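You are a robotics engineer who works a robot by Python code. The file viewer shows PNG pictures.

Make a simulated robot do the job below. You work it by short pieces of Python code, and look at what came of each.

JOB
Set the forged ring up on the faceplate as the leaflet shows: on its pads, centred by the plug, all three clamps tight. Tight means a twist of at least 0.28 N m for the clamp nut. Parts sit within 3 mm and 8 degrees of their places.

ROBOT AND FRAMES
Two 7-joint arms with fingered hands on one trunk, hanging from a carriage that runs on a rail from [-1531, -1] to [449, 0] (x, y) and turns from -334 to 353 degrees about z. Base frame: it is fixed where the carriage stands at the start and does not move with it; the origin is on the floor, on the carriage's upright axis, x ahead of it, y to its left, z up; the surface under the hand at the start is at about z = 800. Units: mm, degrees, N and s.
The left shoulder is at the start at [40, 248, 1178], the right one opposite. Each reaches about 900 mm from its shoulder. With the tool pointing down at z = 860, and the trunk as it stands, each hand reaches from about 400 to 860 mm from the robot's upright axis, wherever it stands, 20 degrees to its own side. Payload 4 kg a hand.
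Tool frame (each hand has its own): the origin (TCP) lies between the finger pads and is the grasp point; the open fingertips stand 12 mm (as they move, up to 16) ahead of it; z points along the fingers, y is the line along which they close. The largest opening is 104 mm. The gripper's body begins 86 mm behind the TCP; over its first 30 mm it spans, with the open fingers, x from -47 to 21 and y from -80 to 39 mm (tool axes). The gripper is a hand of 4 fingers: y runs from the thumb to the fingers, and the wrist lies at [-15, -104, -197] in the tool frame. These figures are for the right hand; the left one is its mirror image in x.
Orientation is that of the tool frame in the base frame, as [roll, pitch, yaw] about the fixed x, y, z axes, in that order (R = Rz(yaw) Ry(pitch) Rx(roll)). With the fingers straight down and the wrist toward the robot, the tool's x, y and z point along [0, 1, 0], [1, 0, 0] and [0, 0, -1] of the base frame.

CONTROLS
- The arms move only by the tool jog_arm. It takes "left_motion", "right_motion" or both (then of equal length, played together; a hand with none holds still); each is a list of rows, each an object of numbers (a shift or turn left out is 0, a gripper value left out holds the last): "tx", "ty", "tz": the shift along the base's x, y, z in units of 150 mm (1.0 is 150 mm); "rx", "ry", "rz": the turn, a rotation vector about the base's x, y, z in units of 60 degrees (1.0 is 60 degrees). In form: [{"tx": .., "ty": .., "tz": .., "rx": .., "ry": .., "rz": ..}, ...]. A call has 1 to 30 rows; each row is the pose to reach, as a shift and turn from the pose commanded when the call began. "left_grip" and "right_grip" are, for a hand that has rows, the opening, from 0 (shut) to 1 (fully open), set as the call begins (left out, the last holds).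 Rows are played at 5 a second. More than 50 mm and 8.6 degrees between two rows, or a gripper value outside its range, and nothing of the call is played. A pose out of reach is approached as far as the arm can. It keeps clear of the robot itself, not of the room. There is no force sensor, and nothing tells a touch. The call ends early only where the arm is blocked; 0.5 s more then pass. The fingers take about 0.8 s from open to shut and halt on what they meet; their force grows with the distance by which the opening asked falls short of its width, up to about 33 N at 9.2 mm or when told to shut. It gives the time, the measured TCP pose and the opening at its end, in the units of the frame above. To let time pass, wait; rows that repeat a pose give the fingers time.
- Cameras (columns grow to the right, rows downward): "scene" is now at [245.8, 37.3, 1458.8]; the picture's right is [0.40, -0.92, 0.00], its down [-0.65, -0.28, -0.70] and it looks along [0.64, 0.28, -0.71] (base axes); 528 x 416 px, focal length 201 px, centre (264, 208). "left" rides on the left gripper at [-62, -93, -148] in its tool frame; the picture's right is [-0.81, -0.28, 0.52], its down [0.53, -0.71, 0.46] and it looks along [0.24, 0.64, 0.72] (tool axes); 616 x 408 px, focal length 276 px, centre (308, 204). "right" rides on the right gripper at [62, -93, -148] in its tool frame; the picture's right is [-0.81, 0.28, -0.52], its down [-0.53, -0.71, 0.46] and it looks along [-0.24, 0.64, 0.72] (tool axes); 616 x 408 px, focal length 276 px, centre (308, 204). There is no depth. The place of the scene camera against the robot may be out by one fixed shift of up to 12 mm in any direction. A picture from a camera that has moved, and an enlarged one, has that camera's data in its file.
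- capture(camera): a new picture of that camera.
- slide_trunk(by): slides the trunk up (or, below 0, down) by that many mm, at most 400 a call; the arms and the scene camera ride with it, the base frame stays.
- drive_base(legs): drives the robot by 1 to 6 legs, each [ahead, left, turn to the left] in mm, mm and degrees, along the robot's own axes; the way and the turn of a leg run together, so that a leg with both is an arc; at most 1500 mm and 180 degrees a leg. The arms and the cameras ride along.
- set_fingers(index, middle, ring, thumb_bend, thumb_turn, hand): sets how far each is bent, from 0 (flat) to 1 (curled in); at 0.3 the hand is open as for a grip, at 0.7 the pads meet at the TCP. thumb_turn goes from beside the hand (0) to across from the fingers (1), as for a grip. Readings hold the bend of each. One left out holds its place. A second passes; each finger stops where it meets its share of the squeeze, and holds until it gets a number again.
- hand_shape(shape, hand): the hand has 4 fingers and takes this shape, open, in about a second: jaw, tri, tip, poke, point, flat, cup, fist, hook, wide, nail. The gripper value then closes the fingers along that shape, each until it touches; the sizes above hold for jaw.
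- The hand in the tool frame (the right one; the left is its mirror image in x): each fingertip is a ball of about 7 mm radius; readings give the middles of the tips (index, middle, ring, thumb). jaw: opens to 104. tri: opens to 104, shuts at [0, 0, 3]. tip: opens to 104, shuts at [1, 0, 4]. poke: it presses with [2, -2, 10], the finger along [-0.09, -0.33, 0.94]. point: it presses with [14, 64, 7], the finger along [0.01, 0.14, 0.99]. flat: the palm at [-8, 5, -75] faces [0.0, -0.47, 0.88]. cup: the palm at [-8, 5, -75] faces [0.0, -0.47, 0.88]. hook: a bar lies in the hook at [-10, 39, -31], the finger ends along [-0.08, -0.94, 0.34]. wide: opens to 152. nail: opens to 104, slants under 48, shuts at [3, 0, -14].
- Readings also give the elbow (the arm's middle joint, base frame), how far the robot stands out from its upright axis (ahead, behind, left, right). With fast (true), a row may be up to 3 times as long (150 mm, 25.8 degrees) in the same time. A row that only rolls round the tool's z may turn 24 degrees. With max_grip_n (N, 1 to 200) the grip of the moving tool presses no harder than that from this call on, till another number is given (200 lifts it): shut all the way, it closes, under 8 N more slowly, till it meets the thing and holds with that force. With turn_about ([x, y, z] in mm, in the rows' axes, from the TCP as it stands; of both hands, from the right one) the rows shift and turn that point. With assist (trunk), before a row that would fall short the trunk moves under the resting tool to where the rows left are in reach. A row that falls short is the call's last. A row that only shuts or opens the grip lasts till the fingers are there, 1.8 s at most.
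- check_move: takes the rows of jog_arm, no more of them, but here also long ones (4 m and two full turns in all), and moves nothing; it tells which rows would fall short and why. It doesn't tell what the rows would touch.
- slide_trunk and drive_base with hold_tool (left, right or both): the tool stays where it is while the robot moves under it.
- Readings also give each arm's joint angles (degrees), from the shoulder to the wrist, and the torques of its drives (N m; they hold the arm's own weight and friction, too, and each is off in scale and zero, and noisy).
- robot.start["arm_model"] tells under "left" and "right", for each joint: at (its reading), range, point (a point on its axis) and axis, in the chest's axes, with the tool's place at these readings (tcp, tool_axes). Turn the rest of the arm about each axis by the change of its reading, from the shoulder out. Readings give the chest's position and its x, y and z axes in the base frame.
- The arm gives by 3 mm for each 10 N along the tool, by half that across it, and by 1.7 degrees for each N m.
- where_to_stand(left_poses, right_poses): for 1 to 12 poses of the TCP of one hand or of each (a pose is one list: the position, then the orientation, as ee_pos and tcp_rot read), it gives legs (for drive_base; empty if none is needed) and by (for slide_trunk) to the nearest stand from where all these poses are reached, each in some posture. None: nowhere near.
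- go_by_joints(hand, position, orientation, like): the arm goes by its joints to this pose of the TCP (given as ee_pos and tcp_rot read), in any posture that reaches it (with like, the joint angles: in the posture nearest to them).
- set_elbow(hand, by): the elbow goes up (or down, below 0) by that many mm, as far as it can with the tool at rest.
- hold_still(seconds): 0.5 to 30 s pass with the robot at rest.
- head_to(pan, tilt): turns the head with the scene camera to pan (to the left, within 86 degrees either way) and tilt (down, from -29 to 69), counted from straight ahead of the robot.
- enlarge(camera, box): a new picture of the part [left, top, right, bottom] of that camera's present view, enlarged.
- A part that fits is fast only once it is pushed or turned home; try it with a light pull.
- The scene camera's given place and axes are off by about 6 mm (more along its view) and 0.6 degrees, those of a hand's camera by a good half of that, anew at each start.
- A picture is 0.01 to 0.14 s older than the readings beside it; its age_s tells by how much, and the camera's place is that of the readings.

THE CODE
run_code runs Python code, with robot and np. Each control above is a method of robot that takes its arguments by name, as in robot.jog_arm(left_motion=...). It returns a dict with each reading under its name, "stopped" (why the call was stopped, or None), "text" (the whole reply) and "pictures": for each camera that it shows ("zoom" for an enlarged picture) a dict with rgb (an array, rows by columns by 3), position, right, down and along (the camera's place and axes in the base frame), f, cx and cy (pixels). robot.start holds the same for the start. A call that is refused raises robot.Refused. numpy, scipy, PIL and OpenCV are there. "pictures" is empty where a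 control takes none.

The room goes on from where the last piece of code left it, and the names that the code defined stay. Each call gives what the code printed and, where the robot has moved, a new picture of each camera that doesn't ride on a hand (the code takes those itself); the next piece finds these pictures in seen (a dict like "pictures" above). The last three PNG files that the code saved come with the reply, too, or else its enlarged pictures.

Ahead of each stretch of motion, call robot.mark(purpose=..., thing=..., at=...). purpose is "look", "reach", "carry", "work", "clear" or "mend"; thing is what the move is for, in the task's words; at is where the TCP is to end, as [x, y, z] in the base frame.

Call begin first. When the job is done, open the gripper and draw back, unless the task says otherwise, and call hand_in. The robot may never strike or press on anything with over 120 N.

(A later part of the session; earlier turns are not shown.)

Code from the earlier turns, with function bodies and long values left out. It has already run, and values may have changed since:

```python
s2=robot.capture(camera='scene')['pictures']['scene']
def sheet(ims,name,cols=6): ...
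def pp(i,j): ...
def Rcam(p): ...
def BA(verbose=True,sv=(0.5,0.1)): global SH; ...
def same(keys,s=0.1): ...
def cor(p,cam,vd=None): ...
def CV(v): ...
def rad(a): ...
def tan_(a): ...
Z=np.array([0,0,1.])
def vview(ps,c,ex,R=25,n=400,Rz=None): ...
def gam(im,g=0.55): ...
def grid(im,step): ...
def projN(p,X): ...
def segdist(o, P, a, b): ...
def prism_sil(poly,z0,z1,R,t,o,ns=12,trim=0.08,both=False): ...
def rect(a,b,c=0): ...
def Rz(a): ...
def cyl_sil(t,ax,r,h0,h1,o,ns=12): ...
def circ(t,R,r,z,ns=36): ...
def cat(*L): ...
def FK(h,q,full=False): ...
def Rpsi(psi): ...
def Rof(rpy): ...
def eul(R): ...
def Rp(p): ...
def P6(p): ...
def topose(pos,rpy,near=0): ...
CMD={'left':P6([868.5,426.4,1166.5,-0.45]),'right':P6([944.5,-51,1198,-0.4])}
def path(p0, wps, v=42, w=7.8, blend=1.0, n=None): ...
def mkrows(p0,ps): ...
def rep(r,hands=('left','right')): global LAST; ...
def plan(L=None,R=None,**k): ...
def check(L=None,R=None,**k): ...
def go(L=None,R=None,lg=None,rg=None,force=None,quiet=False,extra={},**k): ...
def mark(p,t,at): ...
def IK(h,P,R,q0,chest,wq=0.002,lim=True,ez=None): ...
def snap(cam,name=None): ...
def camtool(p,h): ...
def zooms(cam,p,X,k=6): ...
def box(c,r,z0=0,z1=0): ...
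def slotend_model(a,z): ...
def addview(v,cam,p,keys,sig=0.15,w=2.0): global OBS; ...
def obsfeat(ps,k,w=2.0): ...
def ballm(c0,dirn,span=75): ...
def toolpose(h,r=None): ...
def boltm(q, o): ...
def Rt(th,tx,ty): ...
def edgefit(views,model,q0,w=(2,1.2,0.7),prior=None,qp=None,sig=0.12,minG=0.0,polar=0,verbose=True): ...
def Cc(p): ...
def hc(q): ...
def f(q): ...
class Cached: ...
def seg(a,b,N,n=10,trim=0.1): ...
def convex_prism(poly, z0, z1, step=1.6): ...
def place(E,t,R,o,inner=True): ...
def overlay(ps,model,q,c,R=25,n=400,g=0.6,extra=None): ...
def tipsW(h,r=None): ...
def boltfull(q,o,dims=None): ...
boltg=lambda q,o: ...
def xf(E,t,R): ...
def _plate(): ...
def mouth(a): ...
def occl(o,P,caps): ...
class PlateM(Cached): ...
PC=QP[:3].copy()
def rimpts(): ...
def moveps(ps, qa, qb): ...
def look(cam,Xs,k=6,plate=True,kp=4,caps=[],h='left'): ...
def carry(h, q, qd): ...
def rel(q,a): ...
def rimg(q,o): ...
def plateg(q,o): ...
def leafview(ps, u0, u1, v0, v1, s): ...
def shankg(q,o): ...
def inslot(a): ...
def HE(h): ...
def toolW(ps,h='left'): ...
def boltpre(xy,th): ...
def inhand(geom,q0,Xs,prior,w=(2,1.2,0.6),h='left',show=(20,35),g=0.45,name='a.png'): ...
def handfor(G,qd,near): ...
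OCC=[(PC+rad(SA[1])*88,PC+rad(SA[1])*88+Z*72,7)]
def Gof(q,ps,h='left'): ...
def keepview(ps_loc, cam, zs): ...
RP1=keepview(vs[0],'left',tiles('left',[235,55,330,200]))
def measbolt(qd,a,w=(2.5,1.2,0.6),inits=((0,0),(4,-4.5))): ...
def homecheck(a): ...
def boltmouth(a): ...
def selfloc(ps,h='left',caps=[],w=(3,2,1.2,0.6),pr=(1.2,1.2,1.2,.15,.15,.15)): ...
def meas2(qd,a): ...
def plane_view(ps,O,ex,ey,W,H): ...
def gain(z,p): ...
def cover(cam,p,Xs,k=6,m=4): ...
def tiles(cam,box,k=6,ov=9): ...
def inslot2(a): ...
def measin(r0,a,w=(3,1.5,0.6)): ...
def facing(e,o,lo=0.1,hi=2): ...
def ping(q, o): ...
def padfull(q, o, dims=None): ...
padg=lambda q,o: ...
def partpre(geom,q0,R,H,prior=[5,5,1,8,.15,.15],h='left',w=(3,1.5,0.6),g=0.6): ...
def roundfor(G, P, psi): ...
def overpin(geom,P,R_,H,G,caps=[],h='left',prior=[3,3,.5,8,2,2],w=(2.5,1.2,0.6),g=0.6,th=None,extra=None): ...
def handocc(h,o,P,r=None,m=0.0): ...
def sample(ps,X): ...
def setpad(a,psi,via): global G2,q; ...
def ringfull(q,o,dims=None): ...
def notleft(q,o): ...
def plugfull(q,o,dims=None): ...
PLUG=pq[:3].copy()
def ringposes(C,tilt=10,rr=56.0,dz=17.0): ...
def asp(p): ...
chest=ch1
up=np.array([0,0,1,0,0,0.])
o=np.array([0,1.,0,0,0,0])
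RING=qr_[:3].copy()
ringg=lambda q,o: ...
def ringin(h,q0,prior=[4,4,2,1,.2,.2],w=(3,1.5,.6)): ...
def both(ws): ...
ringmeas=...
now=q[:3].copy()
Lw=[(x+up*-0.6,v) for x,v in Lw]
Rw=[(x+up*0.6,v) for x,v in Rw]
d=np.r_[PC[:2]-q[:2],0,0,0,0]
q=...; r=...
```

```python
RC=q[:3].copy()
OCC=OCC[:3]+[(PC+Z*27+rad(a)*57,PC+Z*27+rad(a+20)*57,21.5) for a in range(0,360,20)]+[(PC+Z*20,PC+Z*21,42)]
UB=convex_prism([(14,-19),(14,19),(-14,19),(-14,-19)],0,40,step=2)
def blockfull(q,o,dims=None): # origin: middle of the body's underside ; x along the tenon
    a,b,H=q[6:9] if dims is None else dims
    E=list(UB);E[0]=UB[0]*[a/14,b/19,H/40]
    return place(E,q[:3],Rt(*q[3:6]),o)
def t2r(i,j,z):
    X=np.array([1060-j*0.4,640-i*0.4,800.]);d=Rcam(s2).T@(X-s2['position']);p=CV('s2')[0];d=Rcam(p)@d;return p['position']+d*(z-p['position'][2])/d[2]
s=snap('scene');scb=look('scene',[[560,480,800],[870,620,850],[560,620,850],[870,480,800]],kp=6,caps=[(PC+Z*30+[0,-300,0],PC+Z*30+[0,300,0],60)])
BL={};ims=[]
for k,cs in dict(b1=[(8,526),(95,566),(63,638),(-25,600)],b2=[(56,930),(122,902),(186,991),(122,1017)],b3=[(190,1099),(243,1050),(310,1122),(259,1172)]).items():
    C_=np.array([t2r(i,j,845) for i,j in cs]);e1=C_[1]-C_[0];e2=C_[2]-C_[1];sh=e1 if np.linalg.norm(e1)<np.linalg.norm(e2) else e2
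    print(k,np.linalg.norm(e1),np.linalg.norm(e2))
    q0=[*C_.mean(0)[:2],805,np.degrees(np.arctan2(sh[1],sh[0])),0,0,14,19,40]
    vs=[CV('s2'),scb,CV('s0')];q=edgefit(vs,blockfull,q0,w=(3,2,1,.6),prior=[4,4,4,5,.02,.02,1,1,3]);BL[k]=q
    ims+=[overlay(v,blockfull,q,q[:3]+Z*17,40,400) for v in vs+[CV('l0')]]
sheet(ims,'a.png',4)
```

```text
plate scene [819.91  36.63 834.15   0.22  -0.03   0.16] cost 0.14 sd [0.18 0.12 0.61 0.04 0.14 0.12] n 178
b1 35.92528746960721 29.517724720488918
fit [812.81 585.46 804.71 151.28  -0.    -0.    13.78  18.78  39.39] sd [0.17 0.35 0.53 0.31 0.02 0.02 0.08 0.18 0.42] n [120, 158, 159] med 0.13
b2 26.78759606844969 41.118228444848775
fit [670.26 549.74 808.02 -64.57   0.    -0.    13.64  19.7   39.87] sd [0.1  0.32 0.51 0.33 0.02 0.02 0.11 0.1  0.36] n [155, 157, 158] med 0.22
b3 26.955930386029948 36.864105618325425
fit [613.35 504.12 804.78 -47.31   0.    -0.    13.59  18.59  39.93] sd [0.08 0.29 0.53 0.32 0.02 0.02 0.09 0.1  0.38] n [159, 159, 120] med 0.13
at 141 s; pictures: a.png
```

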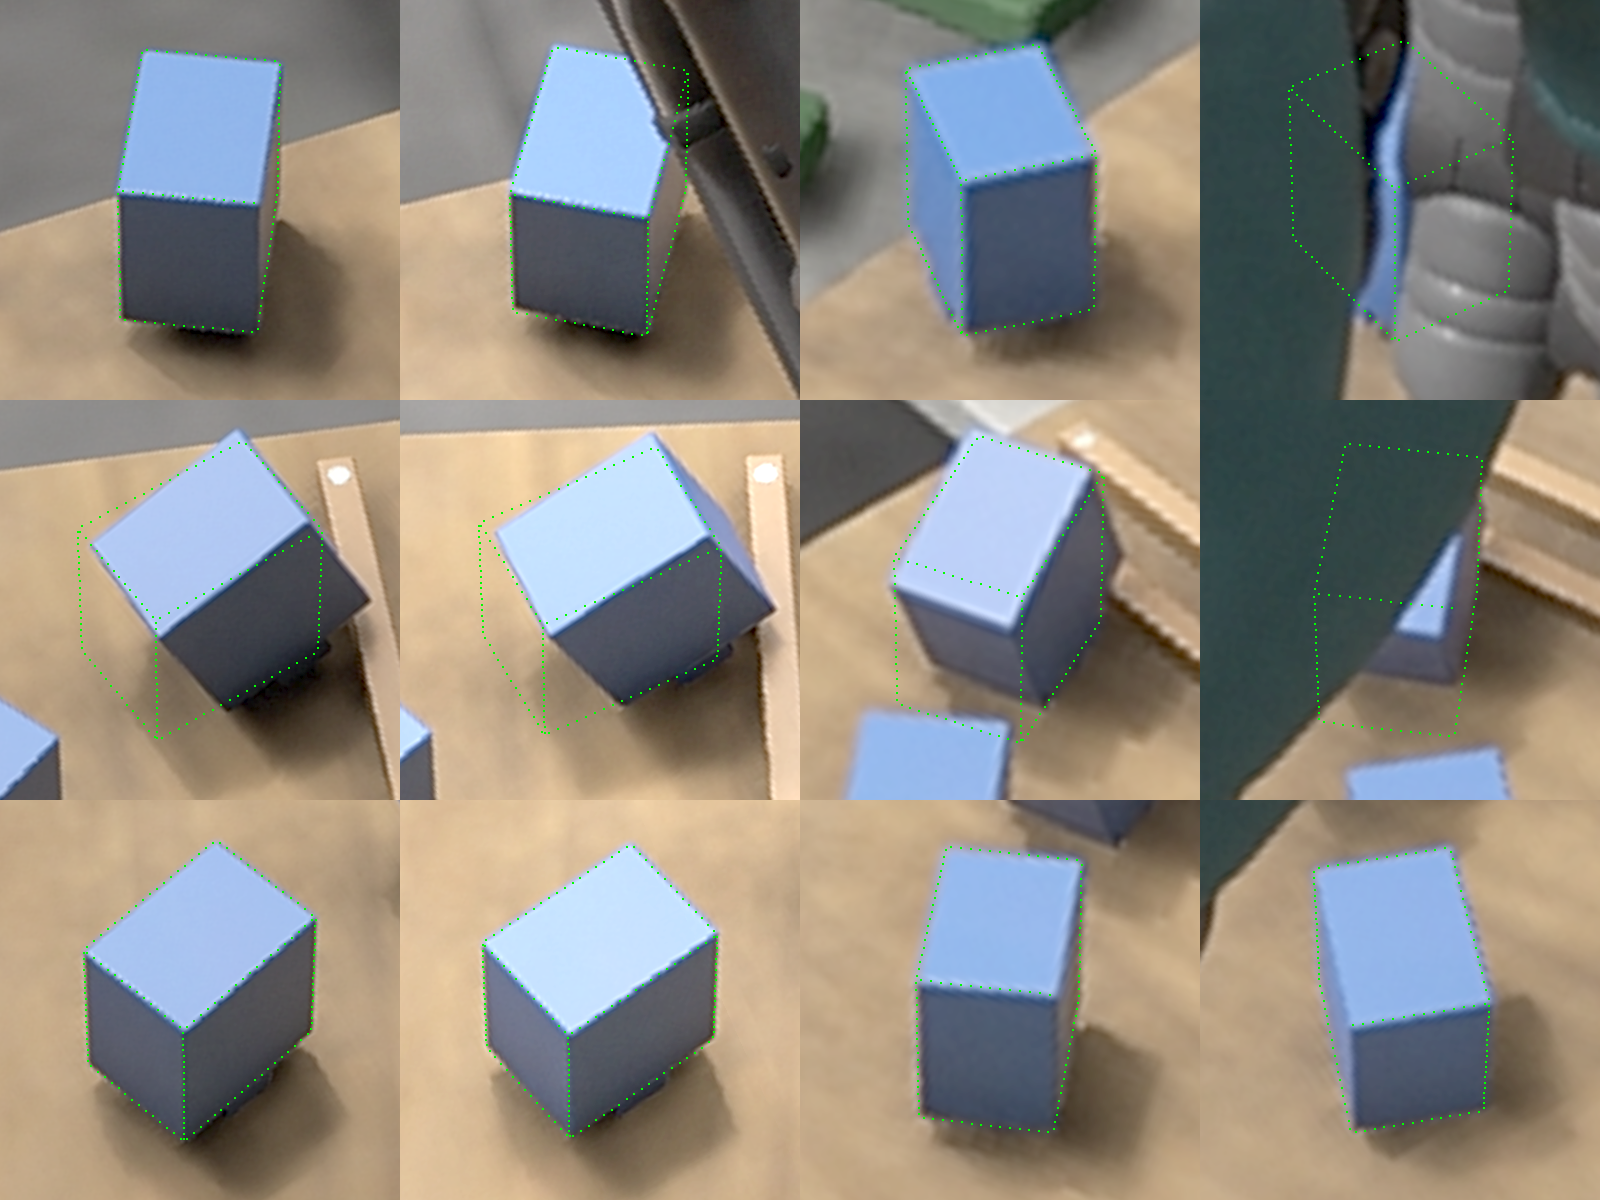

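```python
BKD=(13.85,18.85,40)
blockg=lambda q,o:blockfull(q,o,BKD)
tl=rad(-64.6)*22
vs=[CV('s2'),scb,CV('s0')];q=edgefit(vs,blockg,[684,555,806.5,-64.6,tl[0],tl[1]],w=(4,3,2,1,.6),prior=[5,5,4,5,5,5]);BL['b2']=q
print(Rt(*q[3:6]))
sheet([overlay(v,blockg,q,q[:3]+Z*17,40,400) for v in vs],'b.png')
cl=CMD['left'].copy();cr=CMD['right'].copy()
gp=np.r_[PLUG[:2],PLUG[2]+57.5,60]
LW=[(cl+up*65+o*2,18),[760,250,945,-70,0,0],[640,450,915,-47,0,0]]
RW=[(cr+up*65-o*2,18),[880,-250,945,72,0,0],[gp[0],gp[1],905,60],(gp,18)]
r=check(L=LW,R=RW)
```

```text
fit [685.51 559.7  806.   -68.98   8.9  -22.26] sd [0.19 0.31 0.41 0.38 0.37 0.33] n [125, 159, 157] med 0.14
[[ 0.36  0.85 -0.38]
 [-0.93  0.33 -0.15]
 [-0.01  0.41  0.91]]
{'left': 19, 'right': 19} every row is in reach
left fingertips at the last pose, as now bent (base frame): [[655.0, 422.0, 911.0], [667.0, 434.0, 911.0], [654.0, 472.0, 970.0], [619.0, 472.0, 912.0]]
right fingertips at the last pose, as now bent (base frame): [[940.0, -405.0, 852.0], [955.0, -414.0, 852.0], [950.0, -454.0, 911.0], [917.0, -462.0, 853.0]]
at 141 s; pictures: scene, b.png
```

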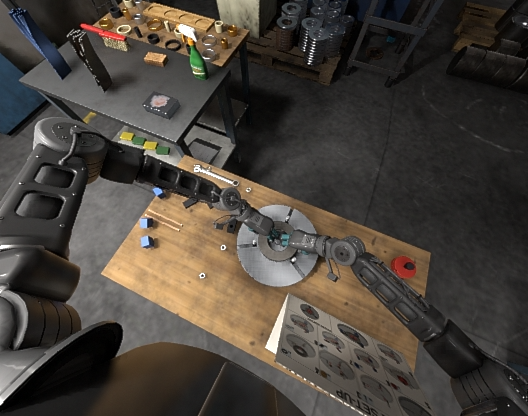

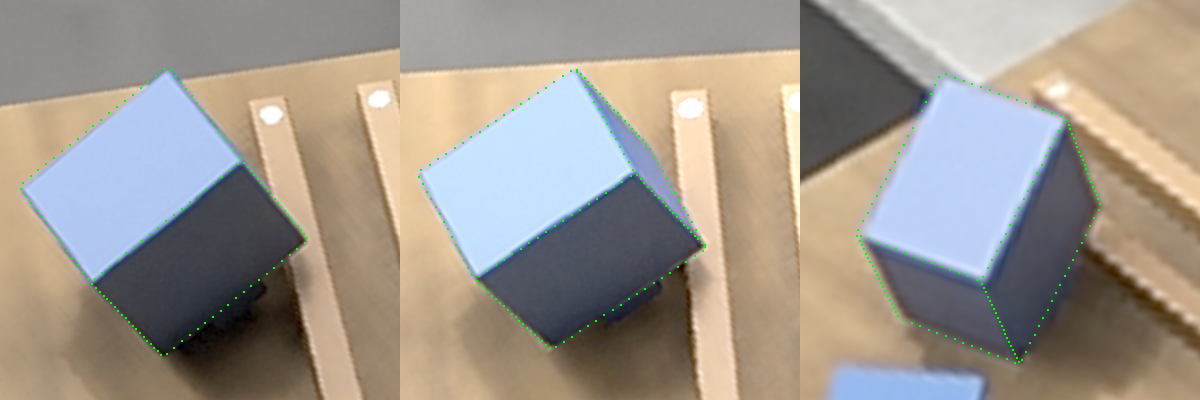

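```python
b3=BL['b3']
LW=[(cl+up*65+o*2,18),[740,270,945,-30,0,0],[b3[0],b3[1],895,b3[3]+90,0,0]]
r=check(L=LW,R=RW)
if 'every row' in r['text']:
    mark('reach','centring plug',gp)
    # the same first 65 mm for both hands, then each on its own way
    N=26
    def tp(c,W):
        A=path(c,[W[0]]+W[1:],v=42,w=8.2);return A
    r=go(L=tp(cl,LW),R=tp(cr,RW),rg=0.42,lg=0.5);print(r['right_fingertips'])
    PGD=(39.5,31.3,0.7,7.9,13.8,49.3,60.5);plugg=lambda q,o:plugfull(q,o,PGD)
    q,G=inhand(plugg,np.r_[PLUG+[-2,0,1],0,0,0],box(PLUG,44,0,65),[5,5,2,1,.15,.15],w=(3,1.5,.6),h='right',show=(35,55),g=0.6)
```

```text
{'left': 23, 'right': 23} left hand would fall short: row 21, 22, 23 (row 21: the arm would meet the robot's body; short by 13.0 mm and 4.0 degrees; another posture of the arm reaches the last pose; with assist the robot looks for a place from which the rows are in reach)
left fingertips at the last pose, as now bent (base frame): [[641.0, 518.0, 891.0], [629.0, 531.0, 891.0], [591.0, 518.0, 950.0], [590.0, 483.0, 892.0]]
right fingertips at the last pose, as now bent (base frame): [[940.0, -405.0, 852.0], [955.0, -414.0, 852.0], [950.0, -454.0, 911.0], [917.0, -462.0, 853.0]]
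at 141 s; pictures: scene
```

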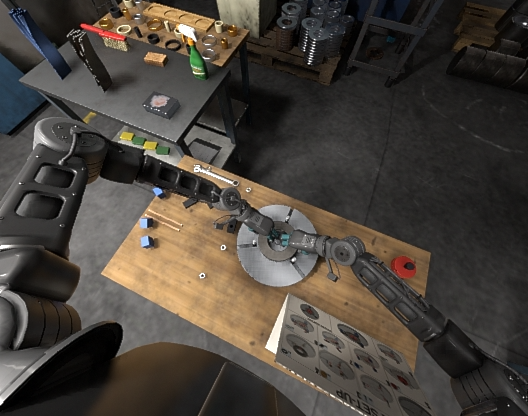

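```python
b1=BL['b1']
LW=[(cl+up*65+o*2,18),[800,330,945,-20,0,0],[b1[0],b1[1],895,b1[3]-90,0,0]]
r=check(L=LW)
r=check(L=LW+[[b1[0],b1[1],840,b1[3]-90],[b1[0],b1[1],900,b1[3]-90],[758,144,930,30],[758,144,870,30]])
r=check(L=[(cl+up*65+o*2,18),[740,300,945,-90,0,0],[b3[0],b3[1],895,b3[3]-90,0,0],[b3[0],b3[1],840,b3[3]-90,0,0],[b3[0],b3[1],900,b3[3]-90,0,0],[944,200,930,-90],[944,37,930,-90],[944,37,870,-90]])
```

```text
{'left': 26} left hand would fall short: row 20, 21, 22, 23, 24, 25, 26 (row 20: joint 5, 7 at its end (1 is at the shoulder); short by 5.0 mm and 2.0 degrees; another posture of the arm reaches the last pose; with assist the robot looks for a place from which the rows are in reach)
left fingertips at the last pose, as now bent (base frame): [[834.0, 608.0, 891.0], [819.0, 616.0, 891.0], [787.0, 591.0, 950.0], [798.0, 558.0, 892.0]]
{'left': 40} left hand would fall short: row 11, 12, 13, 14, 15, 16, 17, 18, 19, 20 (row 11: joint 5, 7 at its end (1 is at the shoulder); short by 49.0 mm and 16.0 degrees; another posture of the arm reaches the last pose; with assist the robot looks for a place from which the rows are in reach)
left fingertips at the last pose, as now bent (base frame): [[788.0, 152.0, 877.0], [779.0, 166.0, 877.0], [739.0, 162.0, 936.0], [731.0, 128.0, 878.0]]
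{'left': 36} every row is in reach
left fingertips at the last pose, as now bent (base frame): [[936.0, 7.0, 877.0], [953.0, 7.0, 877.0], [969.0, 44.0, 936.0], [944.0, 68.0, 878.0]]
at 141 s; pictures: scene
```

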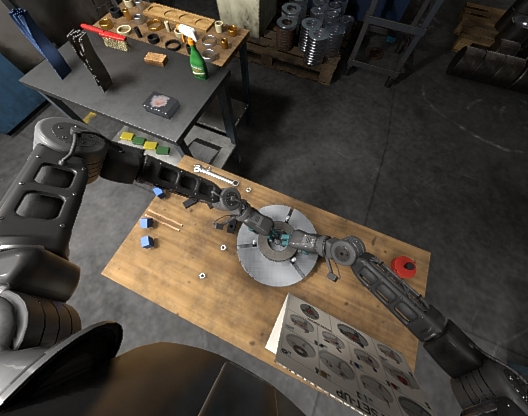

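```python
LW=[(cl+up*65+o*2,18),[790,260,950,-85,0,0]]
r=check(L=LW,R=RW)
if 'every row' in r['text']:
    mark('reach','centring plug',gp)
    r=go(L=path(cl,LW,v=42,w=8.2),R=path(cr,RW,v=42,w=8.2));print(r['right_fingertips'])
    PGD=(39.5,31.3,0.7,7.9,13.8,49.3,60.5);plugg=lambda q,o:plugfull(q,o,PGD)
    q,G=inhand(plugg,np.r_[PLUG+[-2,0,1],0,0,0],box(PLUG,44,0,65),[5,5,2,1,.15,.15],w=(3,1.5,.6),h='right',show=(35,55),g=0.6)
```

```text
{'left': 19, 'right': 19} every row is in reach
left fingertips at the last pose, as now bent (base frame): [[785.0, 229.0, 946.0], [801.0, 231.0, 946.0], [814.0, 269.0, 1005.0], [787.0, 291.0, 947.0]]
right fingertips at the last pose, as now bent (base frame): [[940.0, -405.0, 852.0], [955.0, -414.0, 852.0], [950.0, -454.0, 911.0], [917.0, -462.0, 853.0]]
left t 145.7 pose [790.8  258.8  951.   -85.     0.09   0.11] err [ 0.8  -1.2   1.   -0.    0.09  0.11] open 46.5 
   q [89.8, 78.2, -127.3, 119.2, -69.7, 34.0, 112.9] elb [576.4, 561.5, 1345.3] tq [8.71, -0.15, 6.45, 1.87, 0.47, -0.27, 0.01]
right t 145.7 pose [ 932.5  -435.1   856.4    60.1    -0.05   -0.09] err [-0.84  0.31 -0.24  0.1  -0.05 -0.09] open 46.6 
   q [35.7, 63.1, -63.3, 69.9, 119.0, -46.8, -82.2] elb [587.8, -527.6, 1231.6] tq [11.32, 10.57, 7.36, 1.75, 0.58, 0.2, 0.11]
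[[8.3, 29.6, 4.5], [-9.8, 29.8, 3.9], [-25.2, -7.1, -55.2], [-1.2, -31.3, 3.6]]
fit [ 930.81 -436.46  798.27   -0.      0.01    0.03] sd [0.14 0.12 0.23 1.   0.11 0.12] n [131] med 1.19
in tool [-0.83 -1.53 60.06] axis lean [0.01 0.18]
at 146 s; pictures: scene, a.png
```

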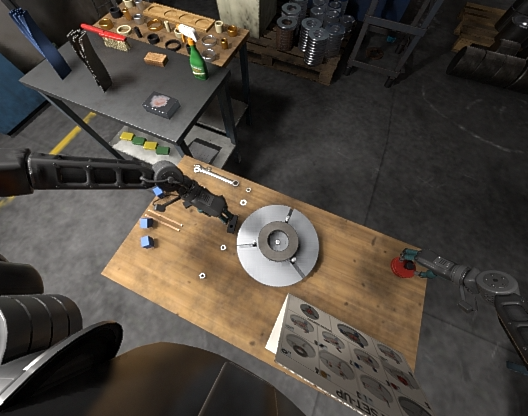

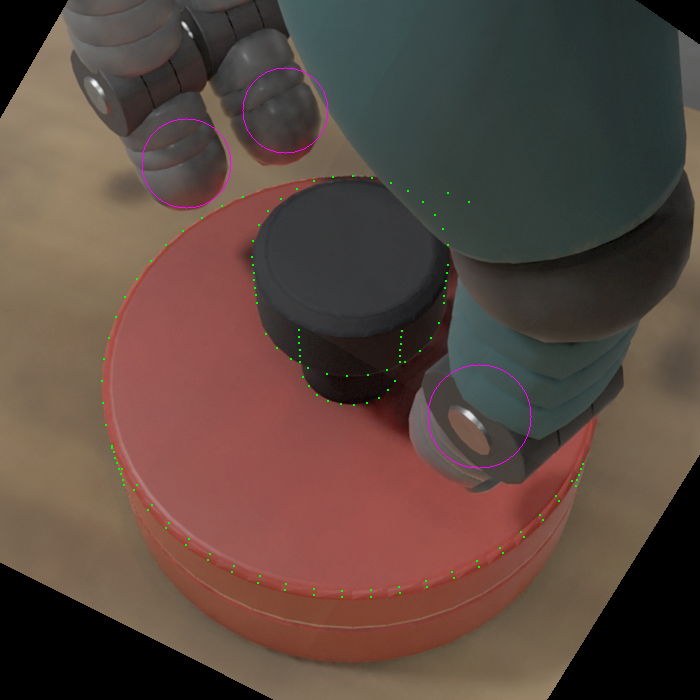

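```python
def plugfull(q,o,dims=None):
    R_,H,ch,rs,rk,hk0,hk1,kc,hb=q[6:] if dims is None else dims
    t=q[:3];R=Rt(0,q[4],q[5]);n=60;ax=R[:,2]
    a=circ(t,R,R_-ch,H,n);b=circ(t,R,R_,H-ch,n);s=cyl_sil(t,ax,R_,17,H-2,o,8);c=circ(t,R,R_,hb,n)
    k=circ(t,R,rk,hk1-kc,30);kt=circ(t,R,rk-kc,hk1,30);k2=circ(t,R,rk,hk0,30);ks=cyl_sil(t,ax,rk,hk0+1,hk1-kc-1,o,6);ss=cyl_sil(t,ax,rs,H+1,H+5,o,4);sb=circ(t,R,rs,H,24)
    clear=lambda e:segdist(o,e[0],t+ax*(H+5),t+ax*hk1)>rk+1
    return cat(a+((facing(a,o,0.1)|facing(a,o,-2,-0.75))&clear(a),),b+(facing(b,o,-0.62)&clear(b),),s+(np.ones(16,bool),),c+(facing(c,o),),k+(facing(k,o,-0.62),),kt+(facing(kt,o,-2,-.75)|facing(kt,o,.1),),k2+(facing(k2,o),),ks+(np.ones(12,bool),),ss+(np.ones(8,bool),),sb+(facing(sb,o),))
pv=look('right',box(PLUG,44,0,65),plate=False,h='right')
pq=edgefit([RP1,CV('s1'),CV('s2')],plugfull,[*PLUG,0,0,0,39.5,32,1,7.9,14,49.5,62,1.5,1.5],w=(1,.6,.5),prior=[4,4,.05,1,.01,.01,.3,.5,.1,.3,.3,1,.5,.2,.5])
PGD=tuple(pq[6:]);plugg=lambda q,o:plugfull(q,o,PGD)
m=Cached(plugg,'right',3);q=edgefit([pv],m,q,w=(2,1,.6),prior=[5,5,3,1,.15,.15]);T,R=toolW(pv,'right');print(R.T@(q[:3]-T),edgefit.cost)
sheet([overlay(RP1,plugfull,pq,pq[:3]+Z*30,50,700),overlay(pv,m,q,q[:3]+Z*30,50,700)],'a.png')
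```

```text
fit [ 933.45 -435.55  799.13   -0.     -0.     -0.     39.43   31.3     0.88    7.84   13.79   49.41   61.1     1.53    1.53] sd [0.1  0.12 0.05 1.   0.01 0.01 0.06 0.11 0.06 0.1  0.08 0.16 0.12 0.1  0.14] n [203, 205, 201] med 0.24
fit [ 930.91 -436.49  798.58   -0.      0.1    -0.13] sd [0.12 0.11 0.25 1.   0.1  0.12] n [160] med 1.16
[-0.93 -1.5  59.74] 1.9125321898615468
at 146 s; pictures: a.png
```

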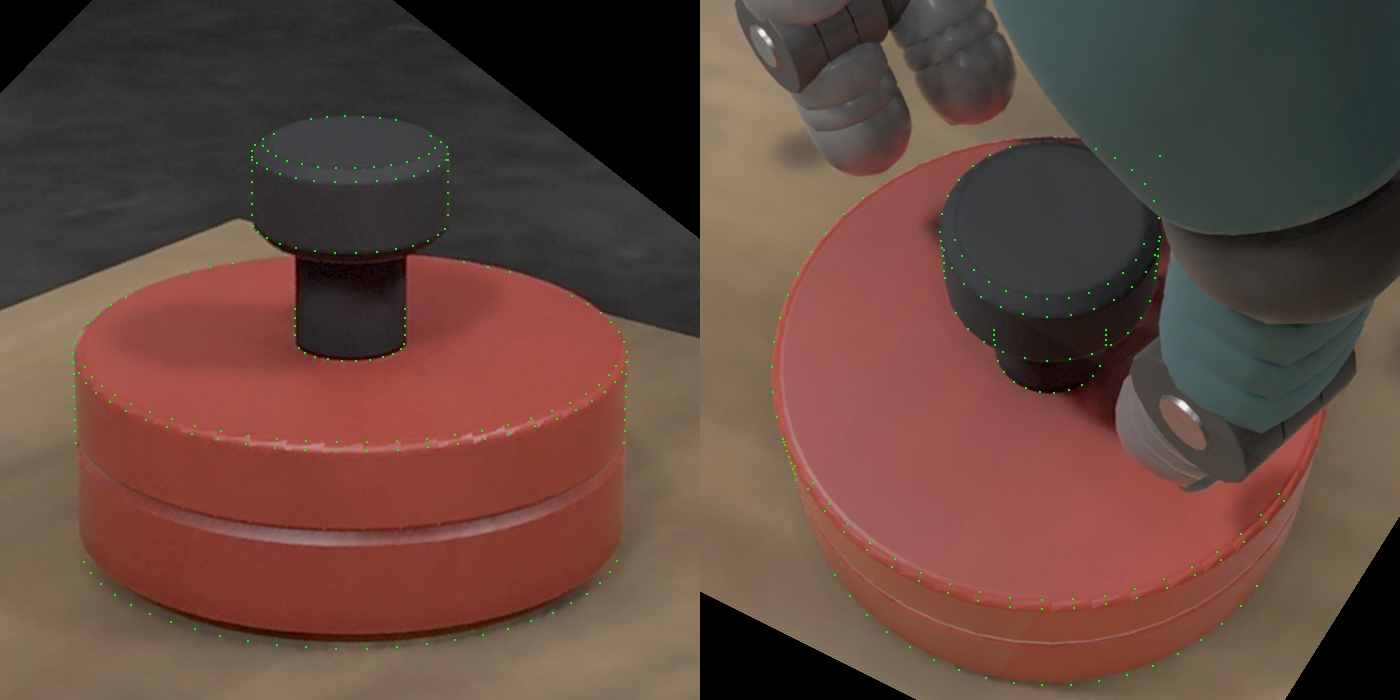

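```python
pq=edgefit([RP1,CV('s1'),CV('s2')],plugfull,[*PLUG,0,0,0,39.6,32,1.3,7.9,13.9,49.5,61.5,1.5,4.3],w=(1,.6,.5),prior=[4,4,.05,1,.01,.01,.3,.5,.1,.3,.3,1,.5,.2,1.5])
PGD=tuple(pq[6:])
m=Cached(plugg,'right',3);q=edgefit([pv],m,q+[1,0,1.5,0,0,0],w=(2,1,.6),prior=[5,5,3,1,.15,.15]);T,R=toolW(pv,'right');G=(R.T@(q[:3]-T),R.T);print(G[0],edgefit.cost)
sheet([overlay(RP1,plugfull,pq,pq[:3]+Z*30,50,700),overlay(pv,m,q,q[:3]+Z*30,50,700)],'a.png')
```

```text
fit [ 933.44 -435.54  799.13    0.     -0.     -0.     39.43   31.49    1.15    7.91   13.77   49.4    61.05    1.5     3.84] sd [0.1  0.12 0.05 1.   0.01 0.01 0.06 0.11 0.06 0.11 0.07 0.16 0.12 0.1  0.14] n [203, 206, 202] med 0.2
fit [ 930.42 -436.81  799.48   -0.      0.07   -0.2 ] sd [0.09 0.09 0.22 1.   0.09 0.11] n [159] med 0.7
[-0.67 -2.02 58.85] 1.1983013326922547
at 146 s; pictures: a.png
```

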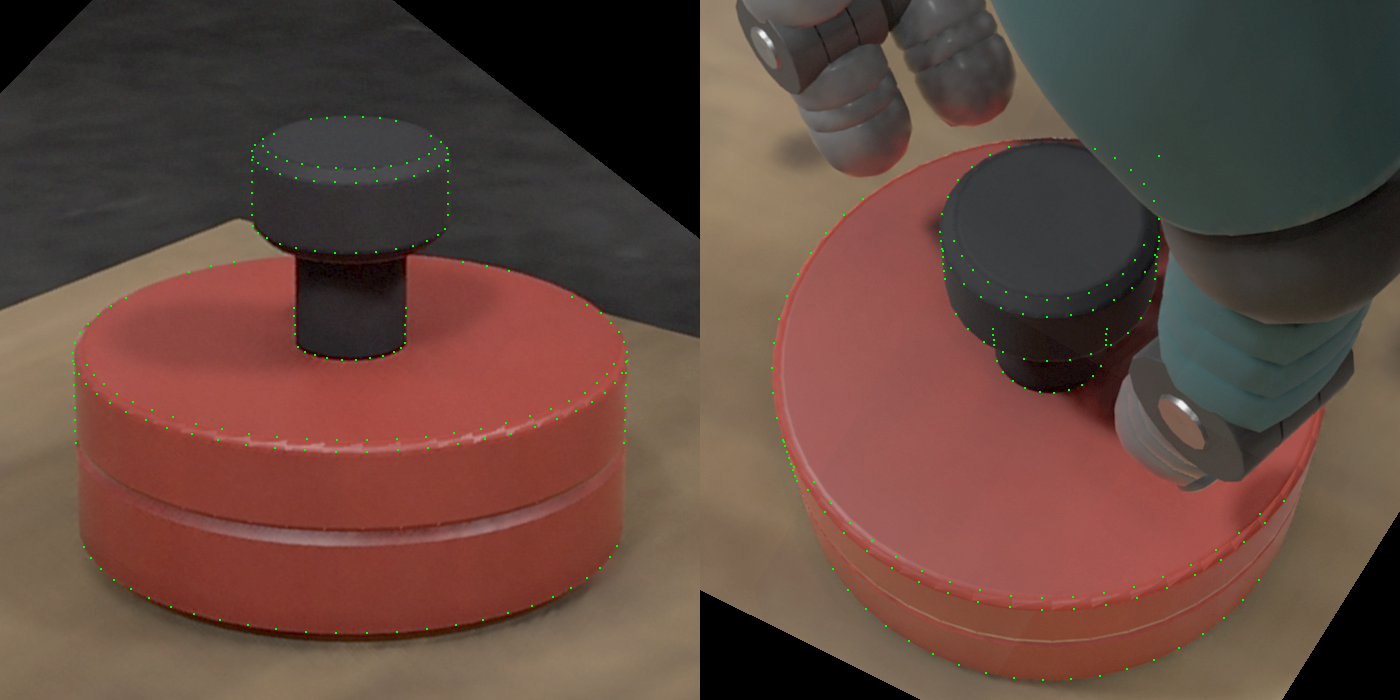

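```python
c=CMD['right']+np.r_[Rpsi(60)@[-0.5,-1.8,1.6],0,0,0]
r=go(R=np.array([c]),quiet=True)
r=go(R=np.array([c]),rg=0.15,force=200);print(r['right_fingertips'])
mark('carry','centring plug',np.r_[PC[:2],PC[2]+57])
r=go(R=[(c+up*15,6)]);print(r['right_fingertips'])
q,G=inhand(plugg,q+[0,0,14,0,0,0],box(q+[0,0,14,0,0,0],44,0,65),[4,4,3,1,3,3],w=(3,1.5,.6),h='right',show=(35,55),g=0.6)
```

```text
right t 147.6 pose [ 931.8  -436.4   853.8    60.1    -0.05   -0.09] err [-1.07  0.81 -1.24  0.1  -0.05 -0.09] open 20.0 
   q [35.5, 62.8, -63.2, 69.3, 119.1, -46.8, -82.8] elb [590.8, -522.9, 1226.7] tq [12.65, 10.73, 7.94, 1.57, 0.72, 0.3, 0.14]
[[8.9, 16.2, 3.2], [-11.0, 15.9, 3.4], [-24.2, -5.0, -63.1], [1.2, -17.2, 2.8]]
right t 148.9 pose [ 932.1 -436.8  868.9   60.     0.    -0. ] err [-0.77  0.41 -1.14  0.    0.   -0.  ] open 20.0 
   q [36.0, 64.7, -62.8, 72.0, 118.4, -47.2, -80.7] elb [585.6, -528.3, 1239.0] tq [13.71, 10.7, 9.23, 1.8, 0.88, 0.04, 0.13]
[[8.2, 16.3, 3.5], [-9.1, 17.3, 4.1], [-25.5, -4.3, -65.8], [0.4, -18.6, 2.3]]
fit [ 931.51 -436.53  814.06   -0.      0.24    0.94] sd [0.1  0.1  0.23 1.   0.15 0.15] n [141] med 0.57
in tool [ 0.1  -0.03 56.94] axis lean [-0.9   0.35]
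at 149 s; pictures: scene, a.png
```

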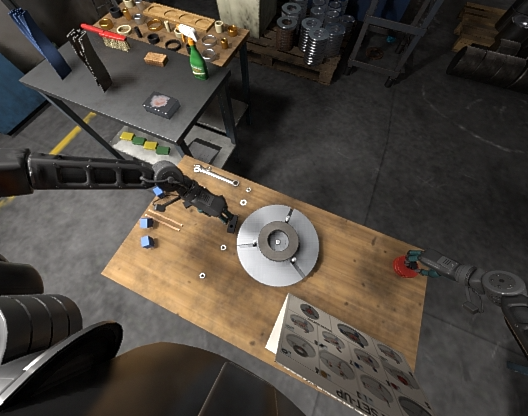

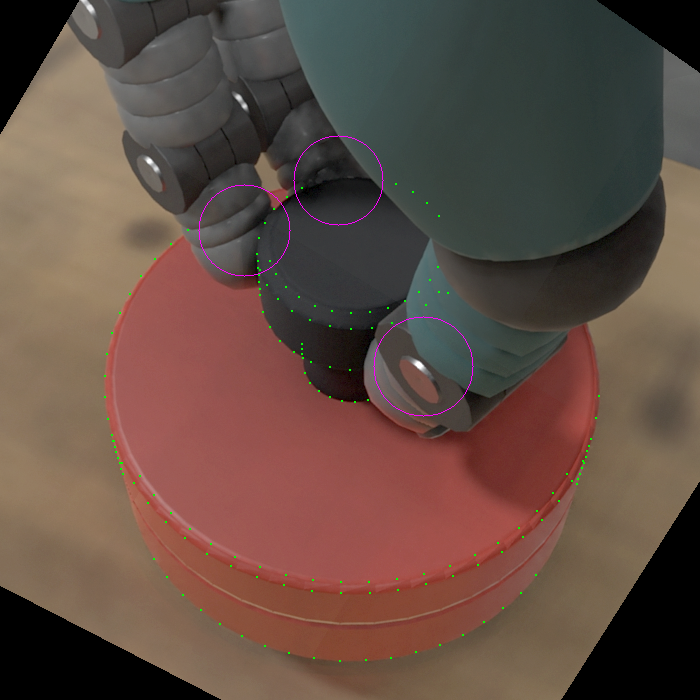

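```python
P=np.r_[(PC[:2]+RC[:2])/2,PC[2]+45];tgt=roundfor(G,P,70);c=CMD['right'].copy()
r=go(R=[(c+up*50,25),[885,-230,980,65],tgt+up*42,(tgt,14)],v=38);print(r['right_fingertips'])
def plugmeas(P,G):
    caps=[(P+Z*5,P+Z*25,44),(P+Z*40,P+Z*60,16)]
    pr_=look('right',box(P,44,0,65),caps=caps,kp=5,h='right');sc=look('scene',box(P,44,0,65),caps=caps,kp=6,h='right')
    T,R=toolW(pr_,'right');q0=np.r_[T+R@G[0],0,0,0]
    def g(q,o):
        Pp,Tn,N,use=plugg(q,o);s=np.clip((PC[2]+40-Pp[:,2])/(o[2]-Pp[:,2]),0,1);X=Pp+(o-Pp)*s[:,None]-RC
        return Pp,Tn,N,use&occl(o,Pp,OCC[:3])&((Pp[:,2]>PC[2]+40)|(np.hypot(X[:,0],X[:,1])<39.8))
    m=Cached(g,'right',2);q=edgefit([pr_,sc],m,q0,w=(2.5,1.2,.6),prior=[3,3,2,1,2,2]);print('plug off',q[:3]-PC,edgefit.cost)
    sheet([overlay(v,m,q,q[:3]+Z*25,70,700) for v in(pr_,sc)],'a.png');return q,Gof(q,pr_,'right')
q,G=plugmeas(P,G)
```

```text
right t 153.5 pose [817.6   36.8  937.9   70.    -0.03  -0.95] err [-1.68 -0.    0.74  0.   -0.05  0.02] open 19.6 
   q [43.6, 32.8, -79.4, 112.2, 43.6, -52.5, 6.8] elb [679.0, -401.1, 1156.2] tq [13.03, -0.82, 8.14, 6.49, -0.05, 1.12, 0.07]
[[8.2, 16.3, 3.5], [-9.1, 17.3, 4.1], [-25.5, -4.3, -65.8], [-0.1, -18.9, 2.9]]
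plate right [819.7   38.11 835.43   0.22   0.32  -0.31] cost 1.05 sd [0.05 0.1  0.17 0.03 0.08 0.08] n 112
plate scene [820.04  36.52 832.94   0.2   -0.05   0.07] cost 0.16 sd [0.16 0.12 0.53 0.05 0.14 0.12] n 188
fit [819.6   37.06 881.65   0.    -0.08   0.27] sd [0.09 0.1  0.21 1.   0.15 0.15] n [133, 66] med 0.43
plug off [-0.26  0.49 46.42] 0.8002346656332686
in tool [-0.19 -0.01 57.22] axis lean [-0.93  0.17] tool-CMD [-0.52  0.57  1.69 -0.24 -0.26  0.31]
at 153 s; pictures: scene, a.png
```

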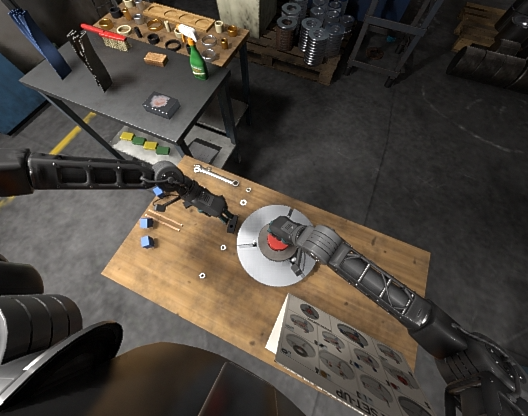

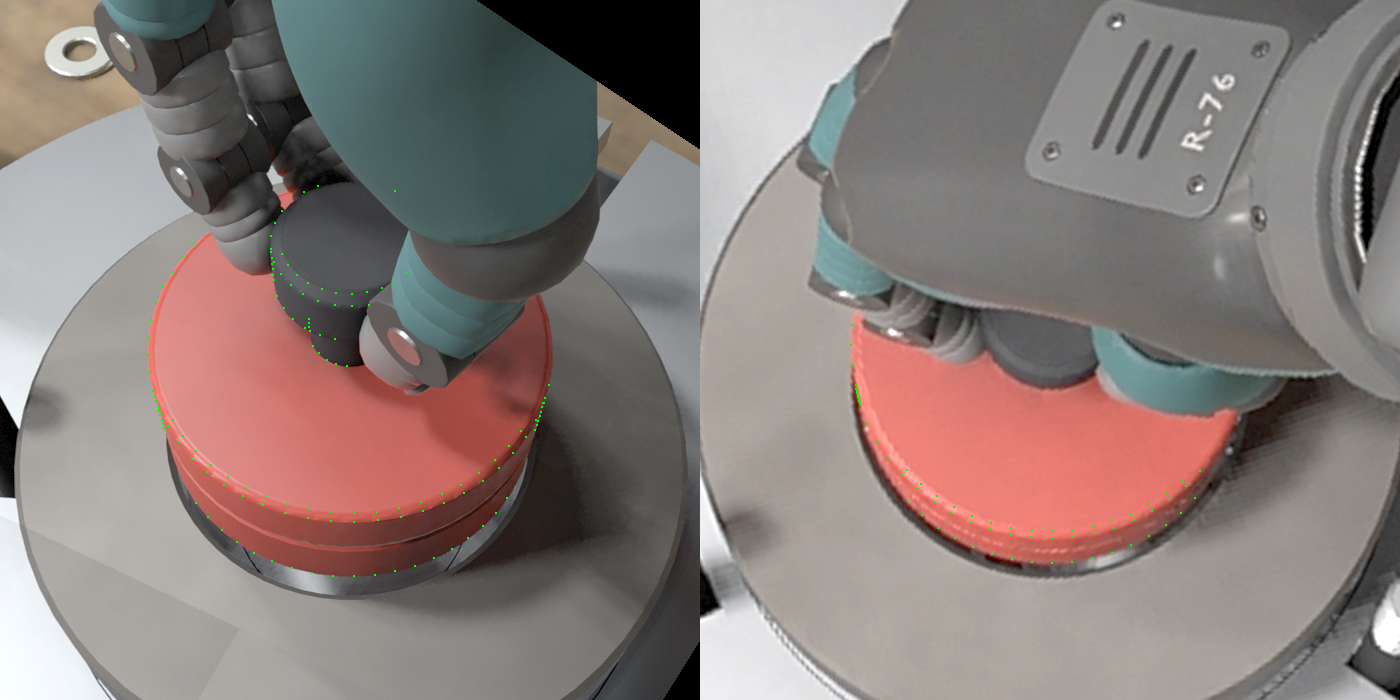

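```python
d=np.r_[P[:2]-q[:2],0,0,0,0];c=CMD['right'].copy();z0=q[2]-PC[2]
r=go(R=[(c+d-up*5,4),(c+d-up*(z0-6),6)]);print(r['right_fingertips'])
q,G=plugmeas(np.r_[PC[:2],PC[2]+6],G)
```

```text
right t 155.7 pose [817.    36.3  896.4   70.    -0.12  -0.91] err [-2.83 -0.27 -0.35  0.   -0.14  0.06] open 19.9 
   q [40.8, 31.5, -80.9, 107.0, 41.4, -48.0, 4.9] elb [670.8, -391.8, 1146.4] tq [12.99, -1.17, 7.62, 7.34, 0.06, 1.24, 0.21]
[[8.5, 15.9, 4.0], [-9.1, 17.3, 4.1], [-25.5, -4.3, -65.8], [-0.1, -18.9, 2.9]]
plate right [818.31  37.83 834.88   0.25   0.29  -0.15] cost 0.94 sd [0.06 0.12 0.27 0.04 0.1  0.07] n 96
plate scene [819.95  36.44 833.23   0.21  -0.06   0.1 ] cost 0.16 sd [0.16 0.12 0.53 0.05 0.14 0.12] n 201
fit [818.52  35.74 841.45  -0.    -1.05   1.1 ] sd [0.31 0.29 0.47 1.   0.24 0.3 ] n [58, 21] med 0.9
plug off [-1.34 -0.83  6.22] 1.2858231676527634
in tool [-0.25 -1.8  56.39] axis lean [-1.46  1.45] tool-CMD [-1.68  1.13  1.08 -0.2  -0.22  0.2 ]
at 156 s; pictures: scene, a.png
```

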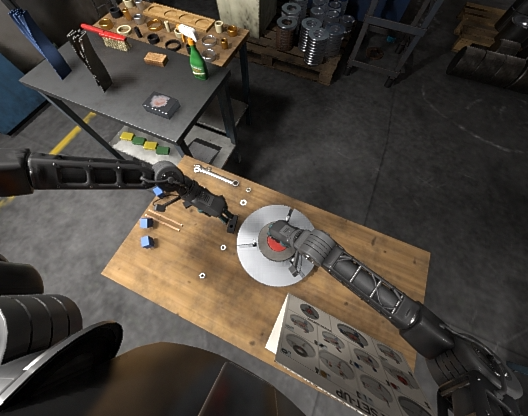

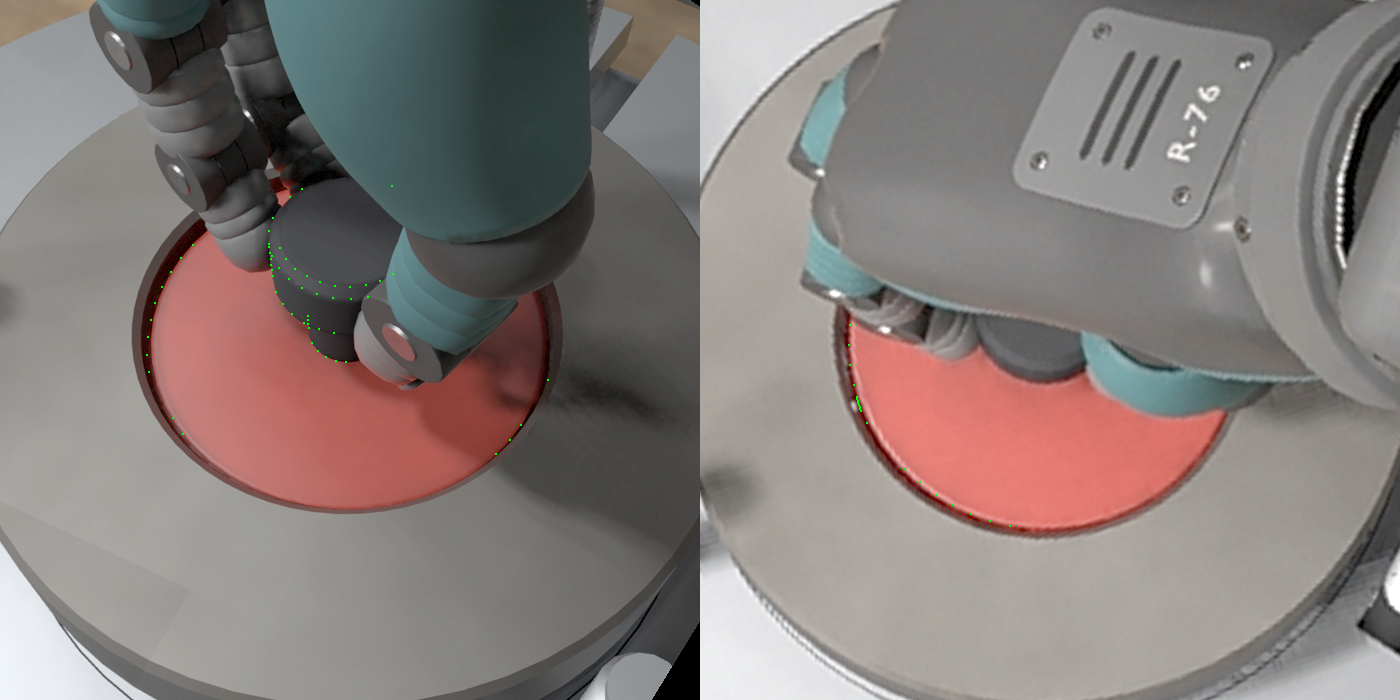

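```python
mark('work','centring plug',CMD['right']-up*8)
c=CMD['right']+[1.2,0,0,0,0,0]
r=go(R=np.array([c-up*k for k in(1,3.5,6,8)]));print(r['right_fingertips'])
q,G=plugmeas(PC.copy(),G)
```

```text
right t 156.8 pose [818.2   36.3  891.    70.    -0.03  -0.95] err [-2.83 -0.27  2.25  0.   -0.05  0.02] open 20.0 
   q [40.5, 31.2, -81.1, 106.1, 41.3, -47.2, 4.5] elb [672.6, -394.0, 1143.4] tq [12.08, -0.49, 7.6, 5.4, -0.36, 1.0, 0.05]
[[8.5, 15.9, 4.0], [-9.3, 15.7, 3.6], [-25.5, -4.3, -65.8], [0.6, -19.1, 3.2]]
plate right [819.5   37.67 836.02   0.24   0.3   -0.2 ] cost 0.91 sd [0.06 0.1  0.26 0.04 0.1  0.07] n 105
plate scene [819.99  36.48 833.21   0.21  -0.05   0.09] cost 0.15 sd [0.16 0.12 0.53 0.05 0.14 0.12] n 203
fit [819.63  36.36 835.2    0.    -0.44   0.03] sd [0.34 0.35 0.54 1.   0.2  0.27] n [52, 13] med 0.4
plug off [-0.22 -0.21 -0.03] 0.7721131839163929
in tool [-0.71 -0.88 56.57] axis lean [-0.63  0.57] tool-CMD [-2.51  0.97  3.01 -0.2  -0.14  0.21]
at 157 s; pictures: scene, a.png
```

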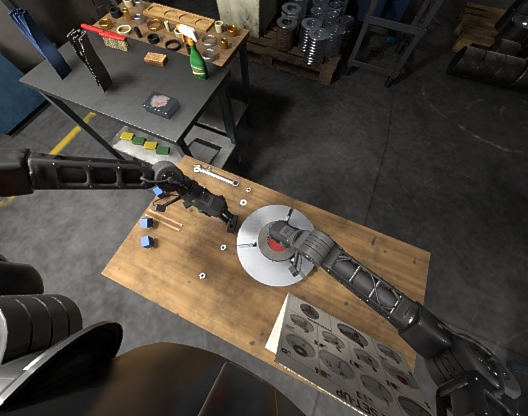

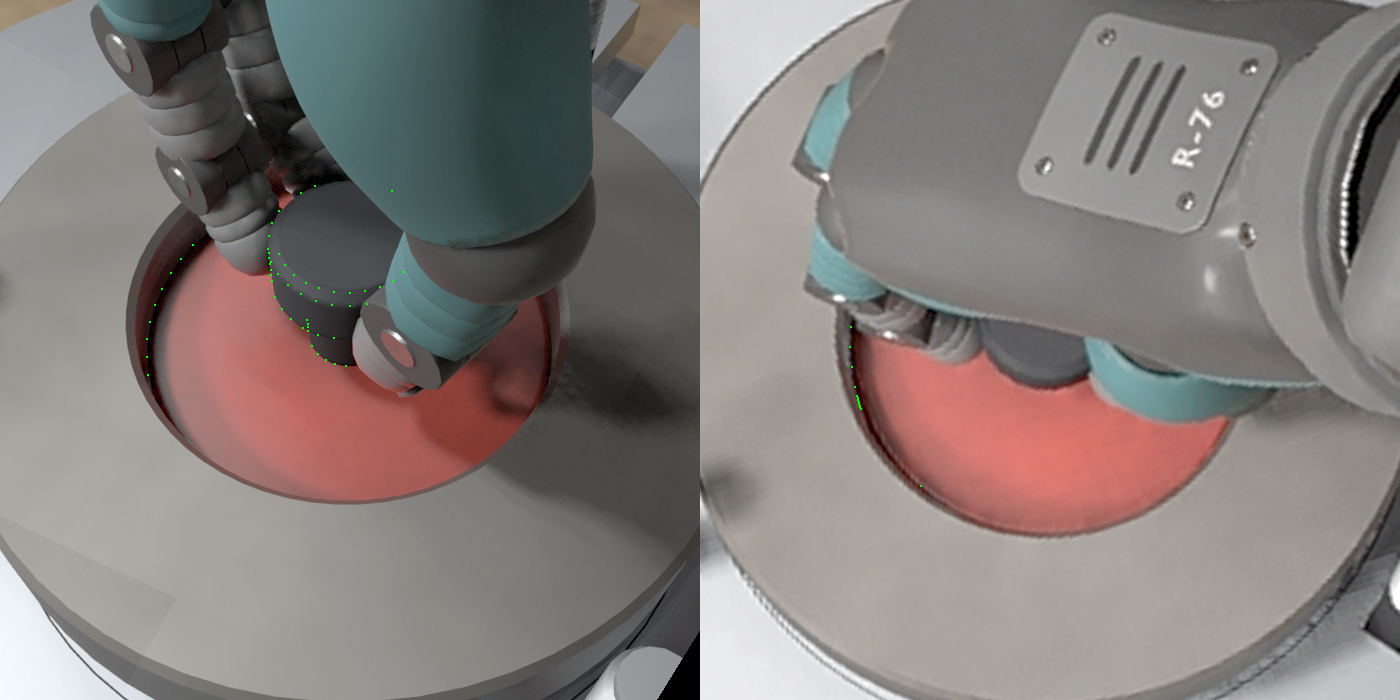

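```python
c=CMD['right'].copy();park=P6([885,-300,965,75]);mark('clear','centring plug',park)
r=go(R=np.array([c+up*1.5]),rg=0.42,quiet=True)
r=go(R=[(c+up*70,25),park],v=45)
pre=P6([b3[0],b3[1],885,b3[3]+90])
for ez in(1200,1250,1300):
    q1,e,el=IK('left',pre[:3],Rp(pre),np.array([-20,76,-48,121,-23,-24,75.]),chest,ez=ez);print(q1,e,el)
    q1,e,el=IK('left',pre[:3],Rp(pre),np.array([-40,60,0,121,20,-60,75.]),chest,ez=ez);print(q1,e,el)
for k in('b2','b1'):
    B=BL[k];R=Rt(*B[3:6])@Rpsi(90 if k=='b2' else -90);P=B[:3]+Rt(*B[3:6])[:,2]*35
    for ez in(1200,1280): print(k,*IK('left',P,R,np.array([-20,76,-48,121,-23,-24,75.]),chest,ez=ez))
```

```text
right t 160.7 pose [ 882.7  -299.6   965.5    75.     -0.08   -0.29] err [-2.3   0.4   0.5  -0.   -0.08 -0.29] open 43.9 
   q [46.5, 73.0, -70.7, 104.0, 106.3, -47.8, -61.8] elb [572.2, -553.2, 1284.3] tq [10.86, 6.99, 7.58, 2.8, 0.47, 0.27, 0.18]
[  81.38  120.63 -147.    129.42  -14.93  -44.32  114.03] 0.5037305271890139 [ 328.18  535.55 1359.78]
[-56.1  115.41 -36.62 129.36 -22.92 -62.48 172.  ] 0.8490693535166314 [ 596.86  548.8  1410.66]
[  81.28  120.53 -147.    129.42  -15.09  -44.38  114.27] 0.34247328279792416 [ 328.68  535.82 1359.99]
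[-55.96 115.42 -36.74 129.37 -22.94 -62.38 172.  ] 0.6482961574321232 [ 596.73  548.8  1410.98]
[  73.13  114.94 -142.53  129.41  -17.81  -46.35  122.99] 0.5389737298442357 [ 359.46  549.93 1374.12]
[-55.82 115.43 -36.85 129.38 -22.95 -62.28 172.  ] 0.4478692008087432 [ 596.61  548.79 1411.31]
b2 [-66.    83.98 -16.87 103.99 -63.42 -60.5  159.17] 0.564073160898855 [ 454.09  569.61 1318.41]
b2 [-66.    84.3  -17.05 104.07 -63.23 -60.63 159.31] 0.18488345447114246 [ 455.64  569.83 1319.13]
b1 [-25.52  59.67  -3.91  97.58  13.92 -58.99  90.79] 0.00011016518976731693 [ 437.59  526.86 1200.01]
b1 [ -1.74  79.1  -43.5   97.57  20.02 -53.27 113.07] 0.0001988702858704325 [ 501.06  562.48 1279.96]
at 161 s; pictures: scene
```

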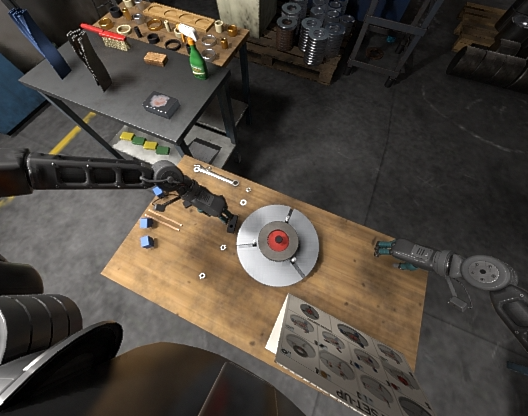

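```python
OCC.append((PC+Z*35,PC+Z*55,16))
def blockgrasp(B,sgn,hz=33.5):
    Rb=Rt(*B[3:6]);R=Rb@Rpsi(90*sgn);return topose(B[:3]+Rb[:,2]*hz+R@[0,0.6,0],eul(R),B[3]+90*sgn),Rb[:,2]
g,ax=blockgrasp(BL['b3'],-1);print(g);axv=np.r_[ax,0,0,0]
W=[g+axv*55,(g+axv*15,20),(g,10)]
r=check(L=W)
if 'every row' in r['text']:
    mark('reach','heel block',g)
    r=go(L=W,lg=0.52);print(r['left_fingertips'])
    q,G=inhand(blockg,BL['b3'][:6]+[0,-1,1,0,0,0],box(BL['b3'],28,-6,42),[4,4,2,3,.2,.2],w=(3,1.5,.6),show=(18,42),g=0.6)
```

```text
[ 612.9   503.71  838.28 -137.31    0.     -0.  ]
{'left': 13} every row is in reach
left fingertips at the last pose, as now bent (base frame): [[585.0, 489.0, 834.0], [597.0, 476.0, 834.0], [635.0, 490.0, 893.0], [636.0, 524.0, 835.0]]
left t 163.8 pose [ 612.8   503.1   838.6  -137.3     0.13   -0.29] err [-0.1  -0.61  0.32  0.01  0.13 -0.29] open 52.8 
   q [73.8, 88.9, -131.3, 95.3, -64.9, 61.1, 30.4] elb [511.1, 572.9, 1333.4] tq [4.05, 3.94, 4.0, -0.24, 0.32, 0.57, 0.04]
[[-8.0, 33.2, 3.9], [9.6, 34.0, 3.7], [25.5, -7.3, -55.7], [0.4, -33.8, 2.9]]
fit [612.87 502.74 803.2  -47.76  -0.05   0.05] sd [0.12 0.27 0.41 0.16 0.14 0.13] n [109] med 0.81
in tool [ 1.81 -1.21 34.2 ] axis lean [-0.1  -0.07]
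at 164 s; pictures: scene, a.png
```

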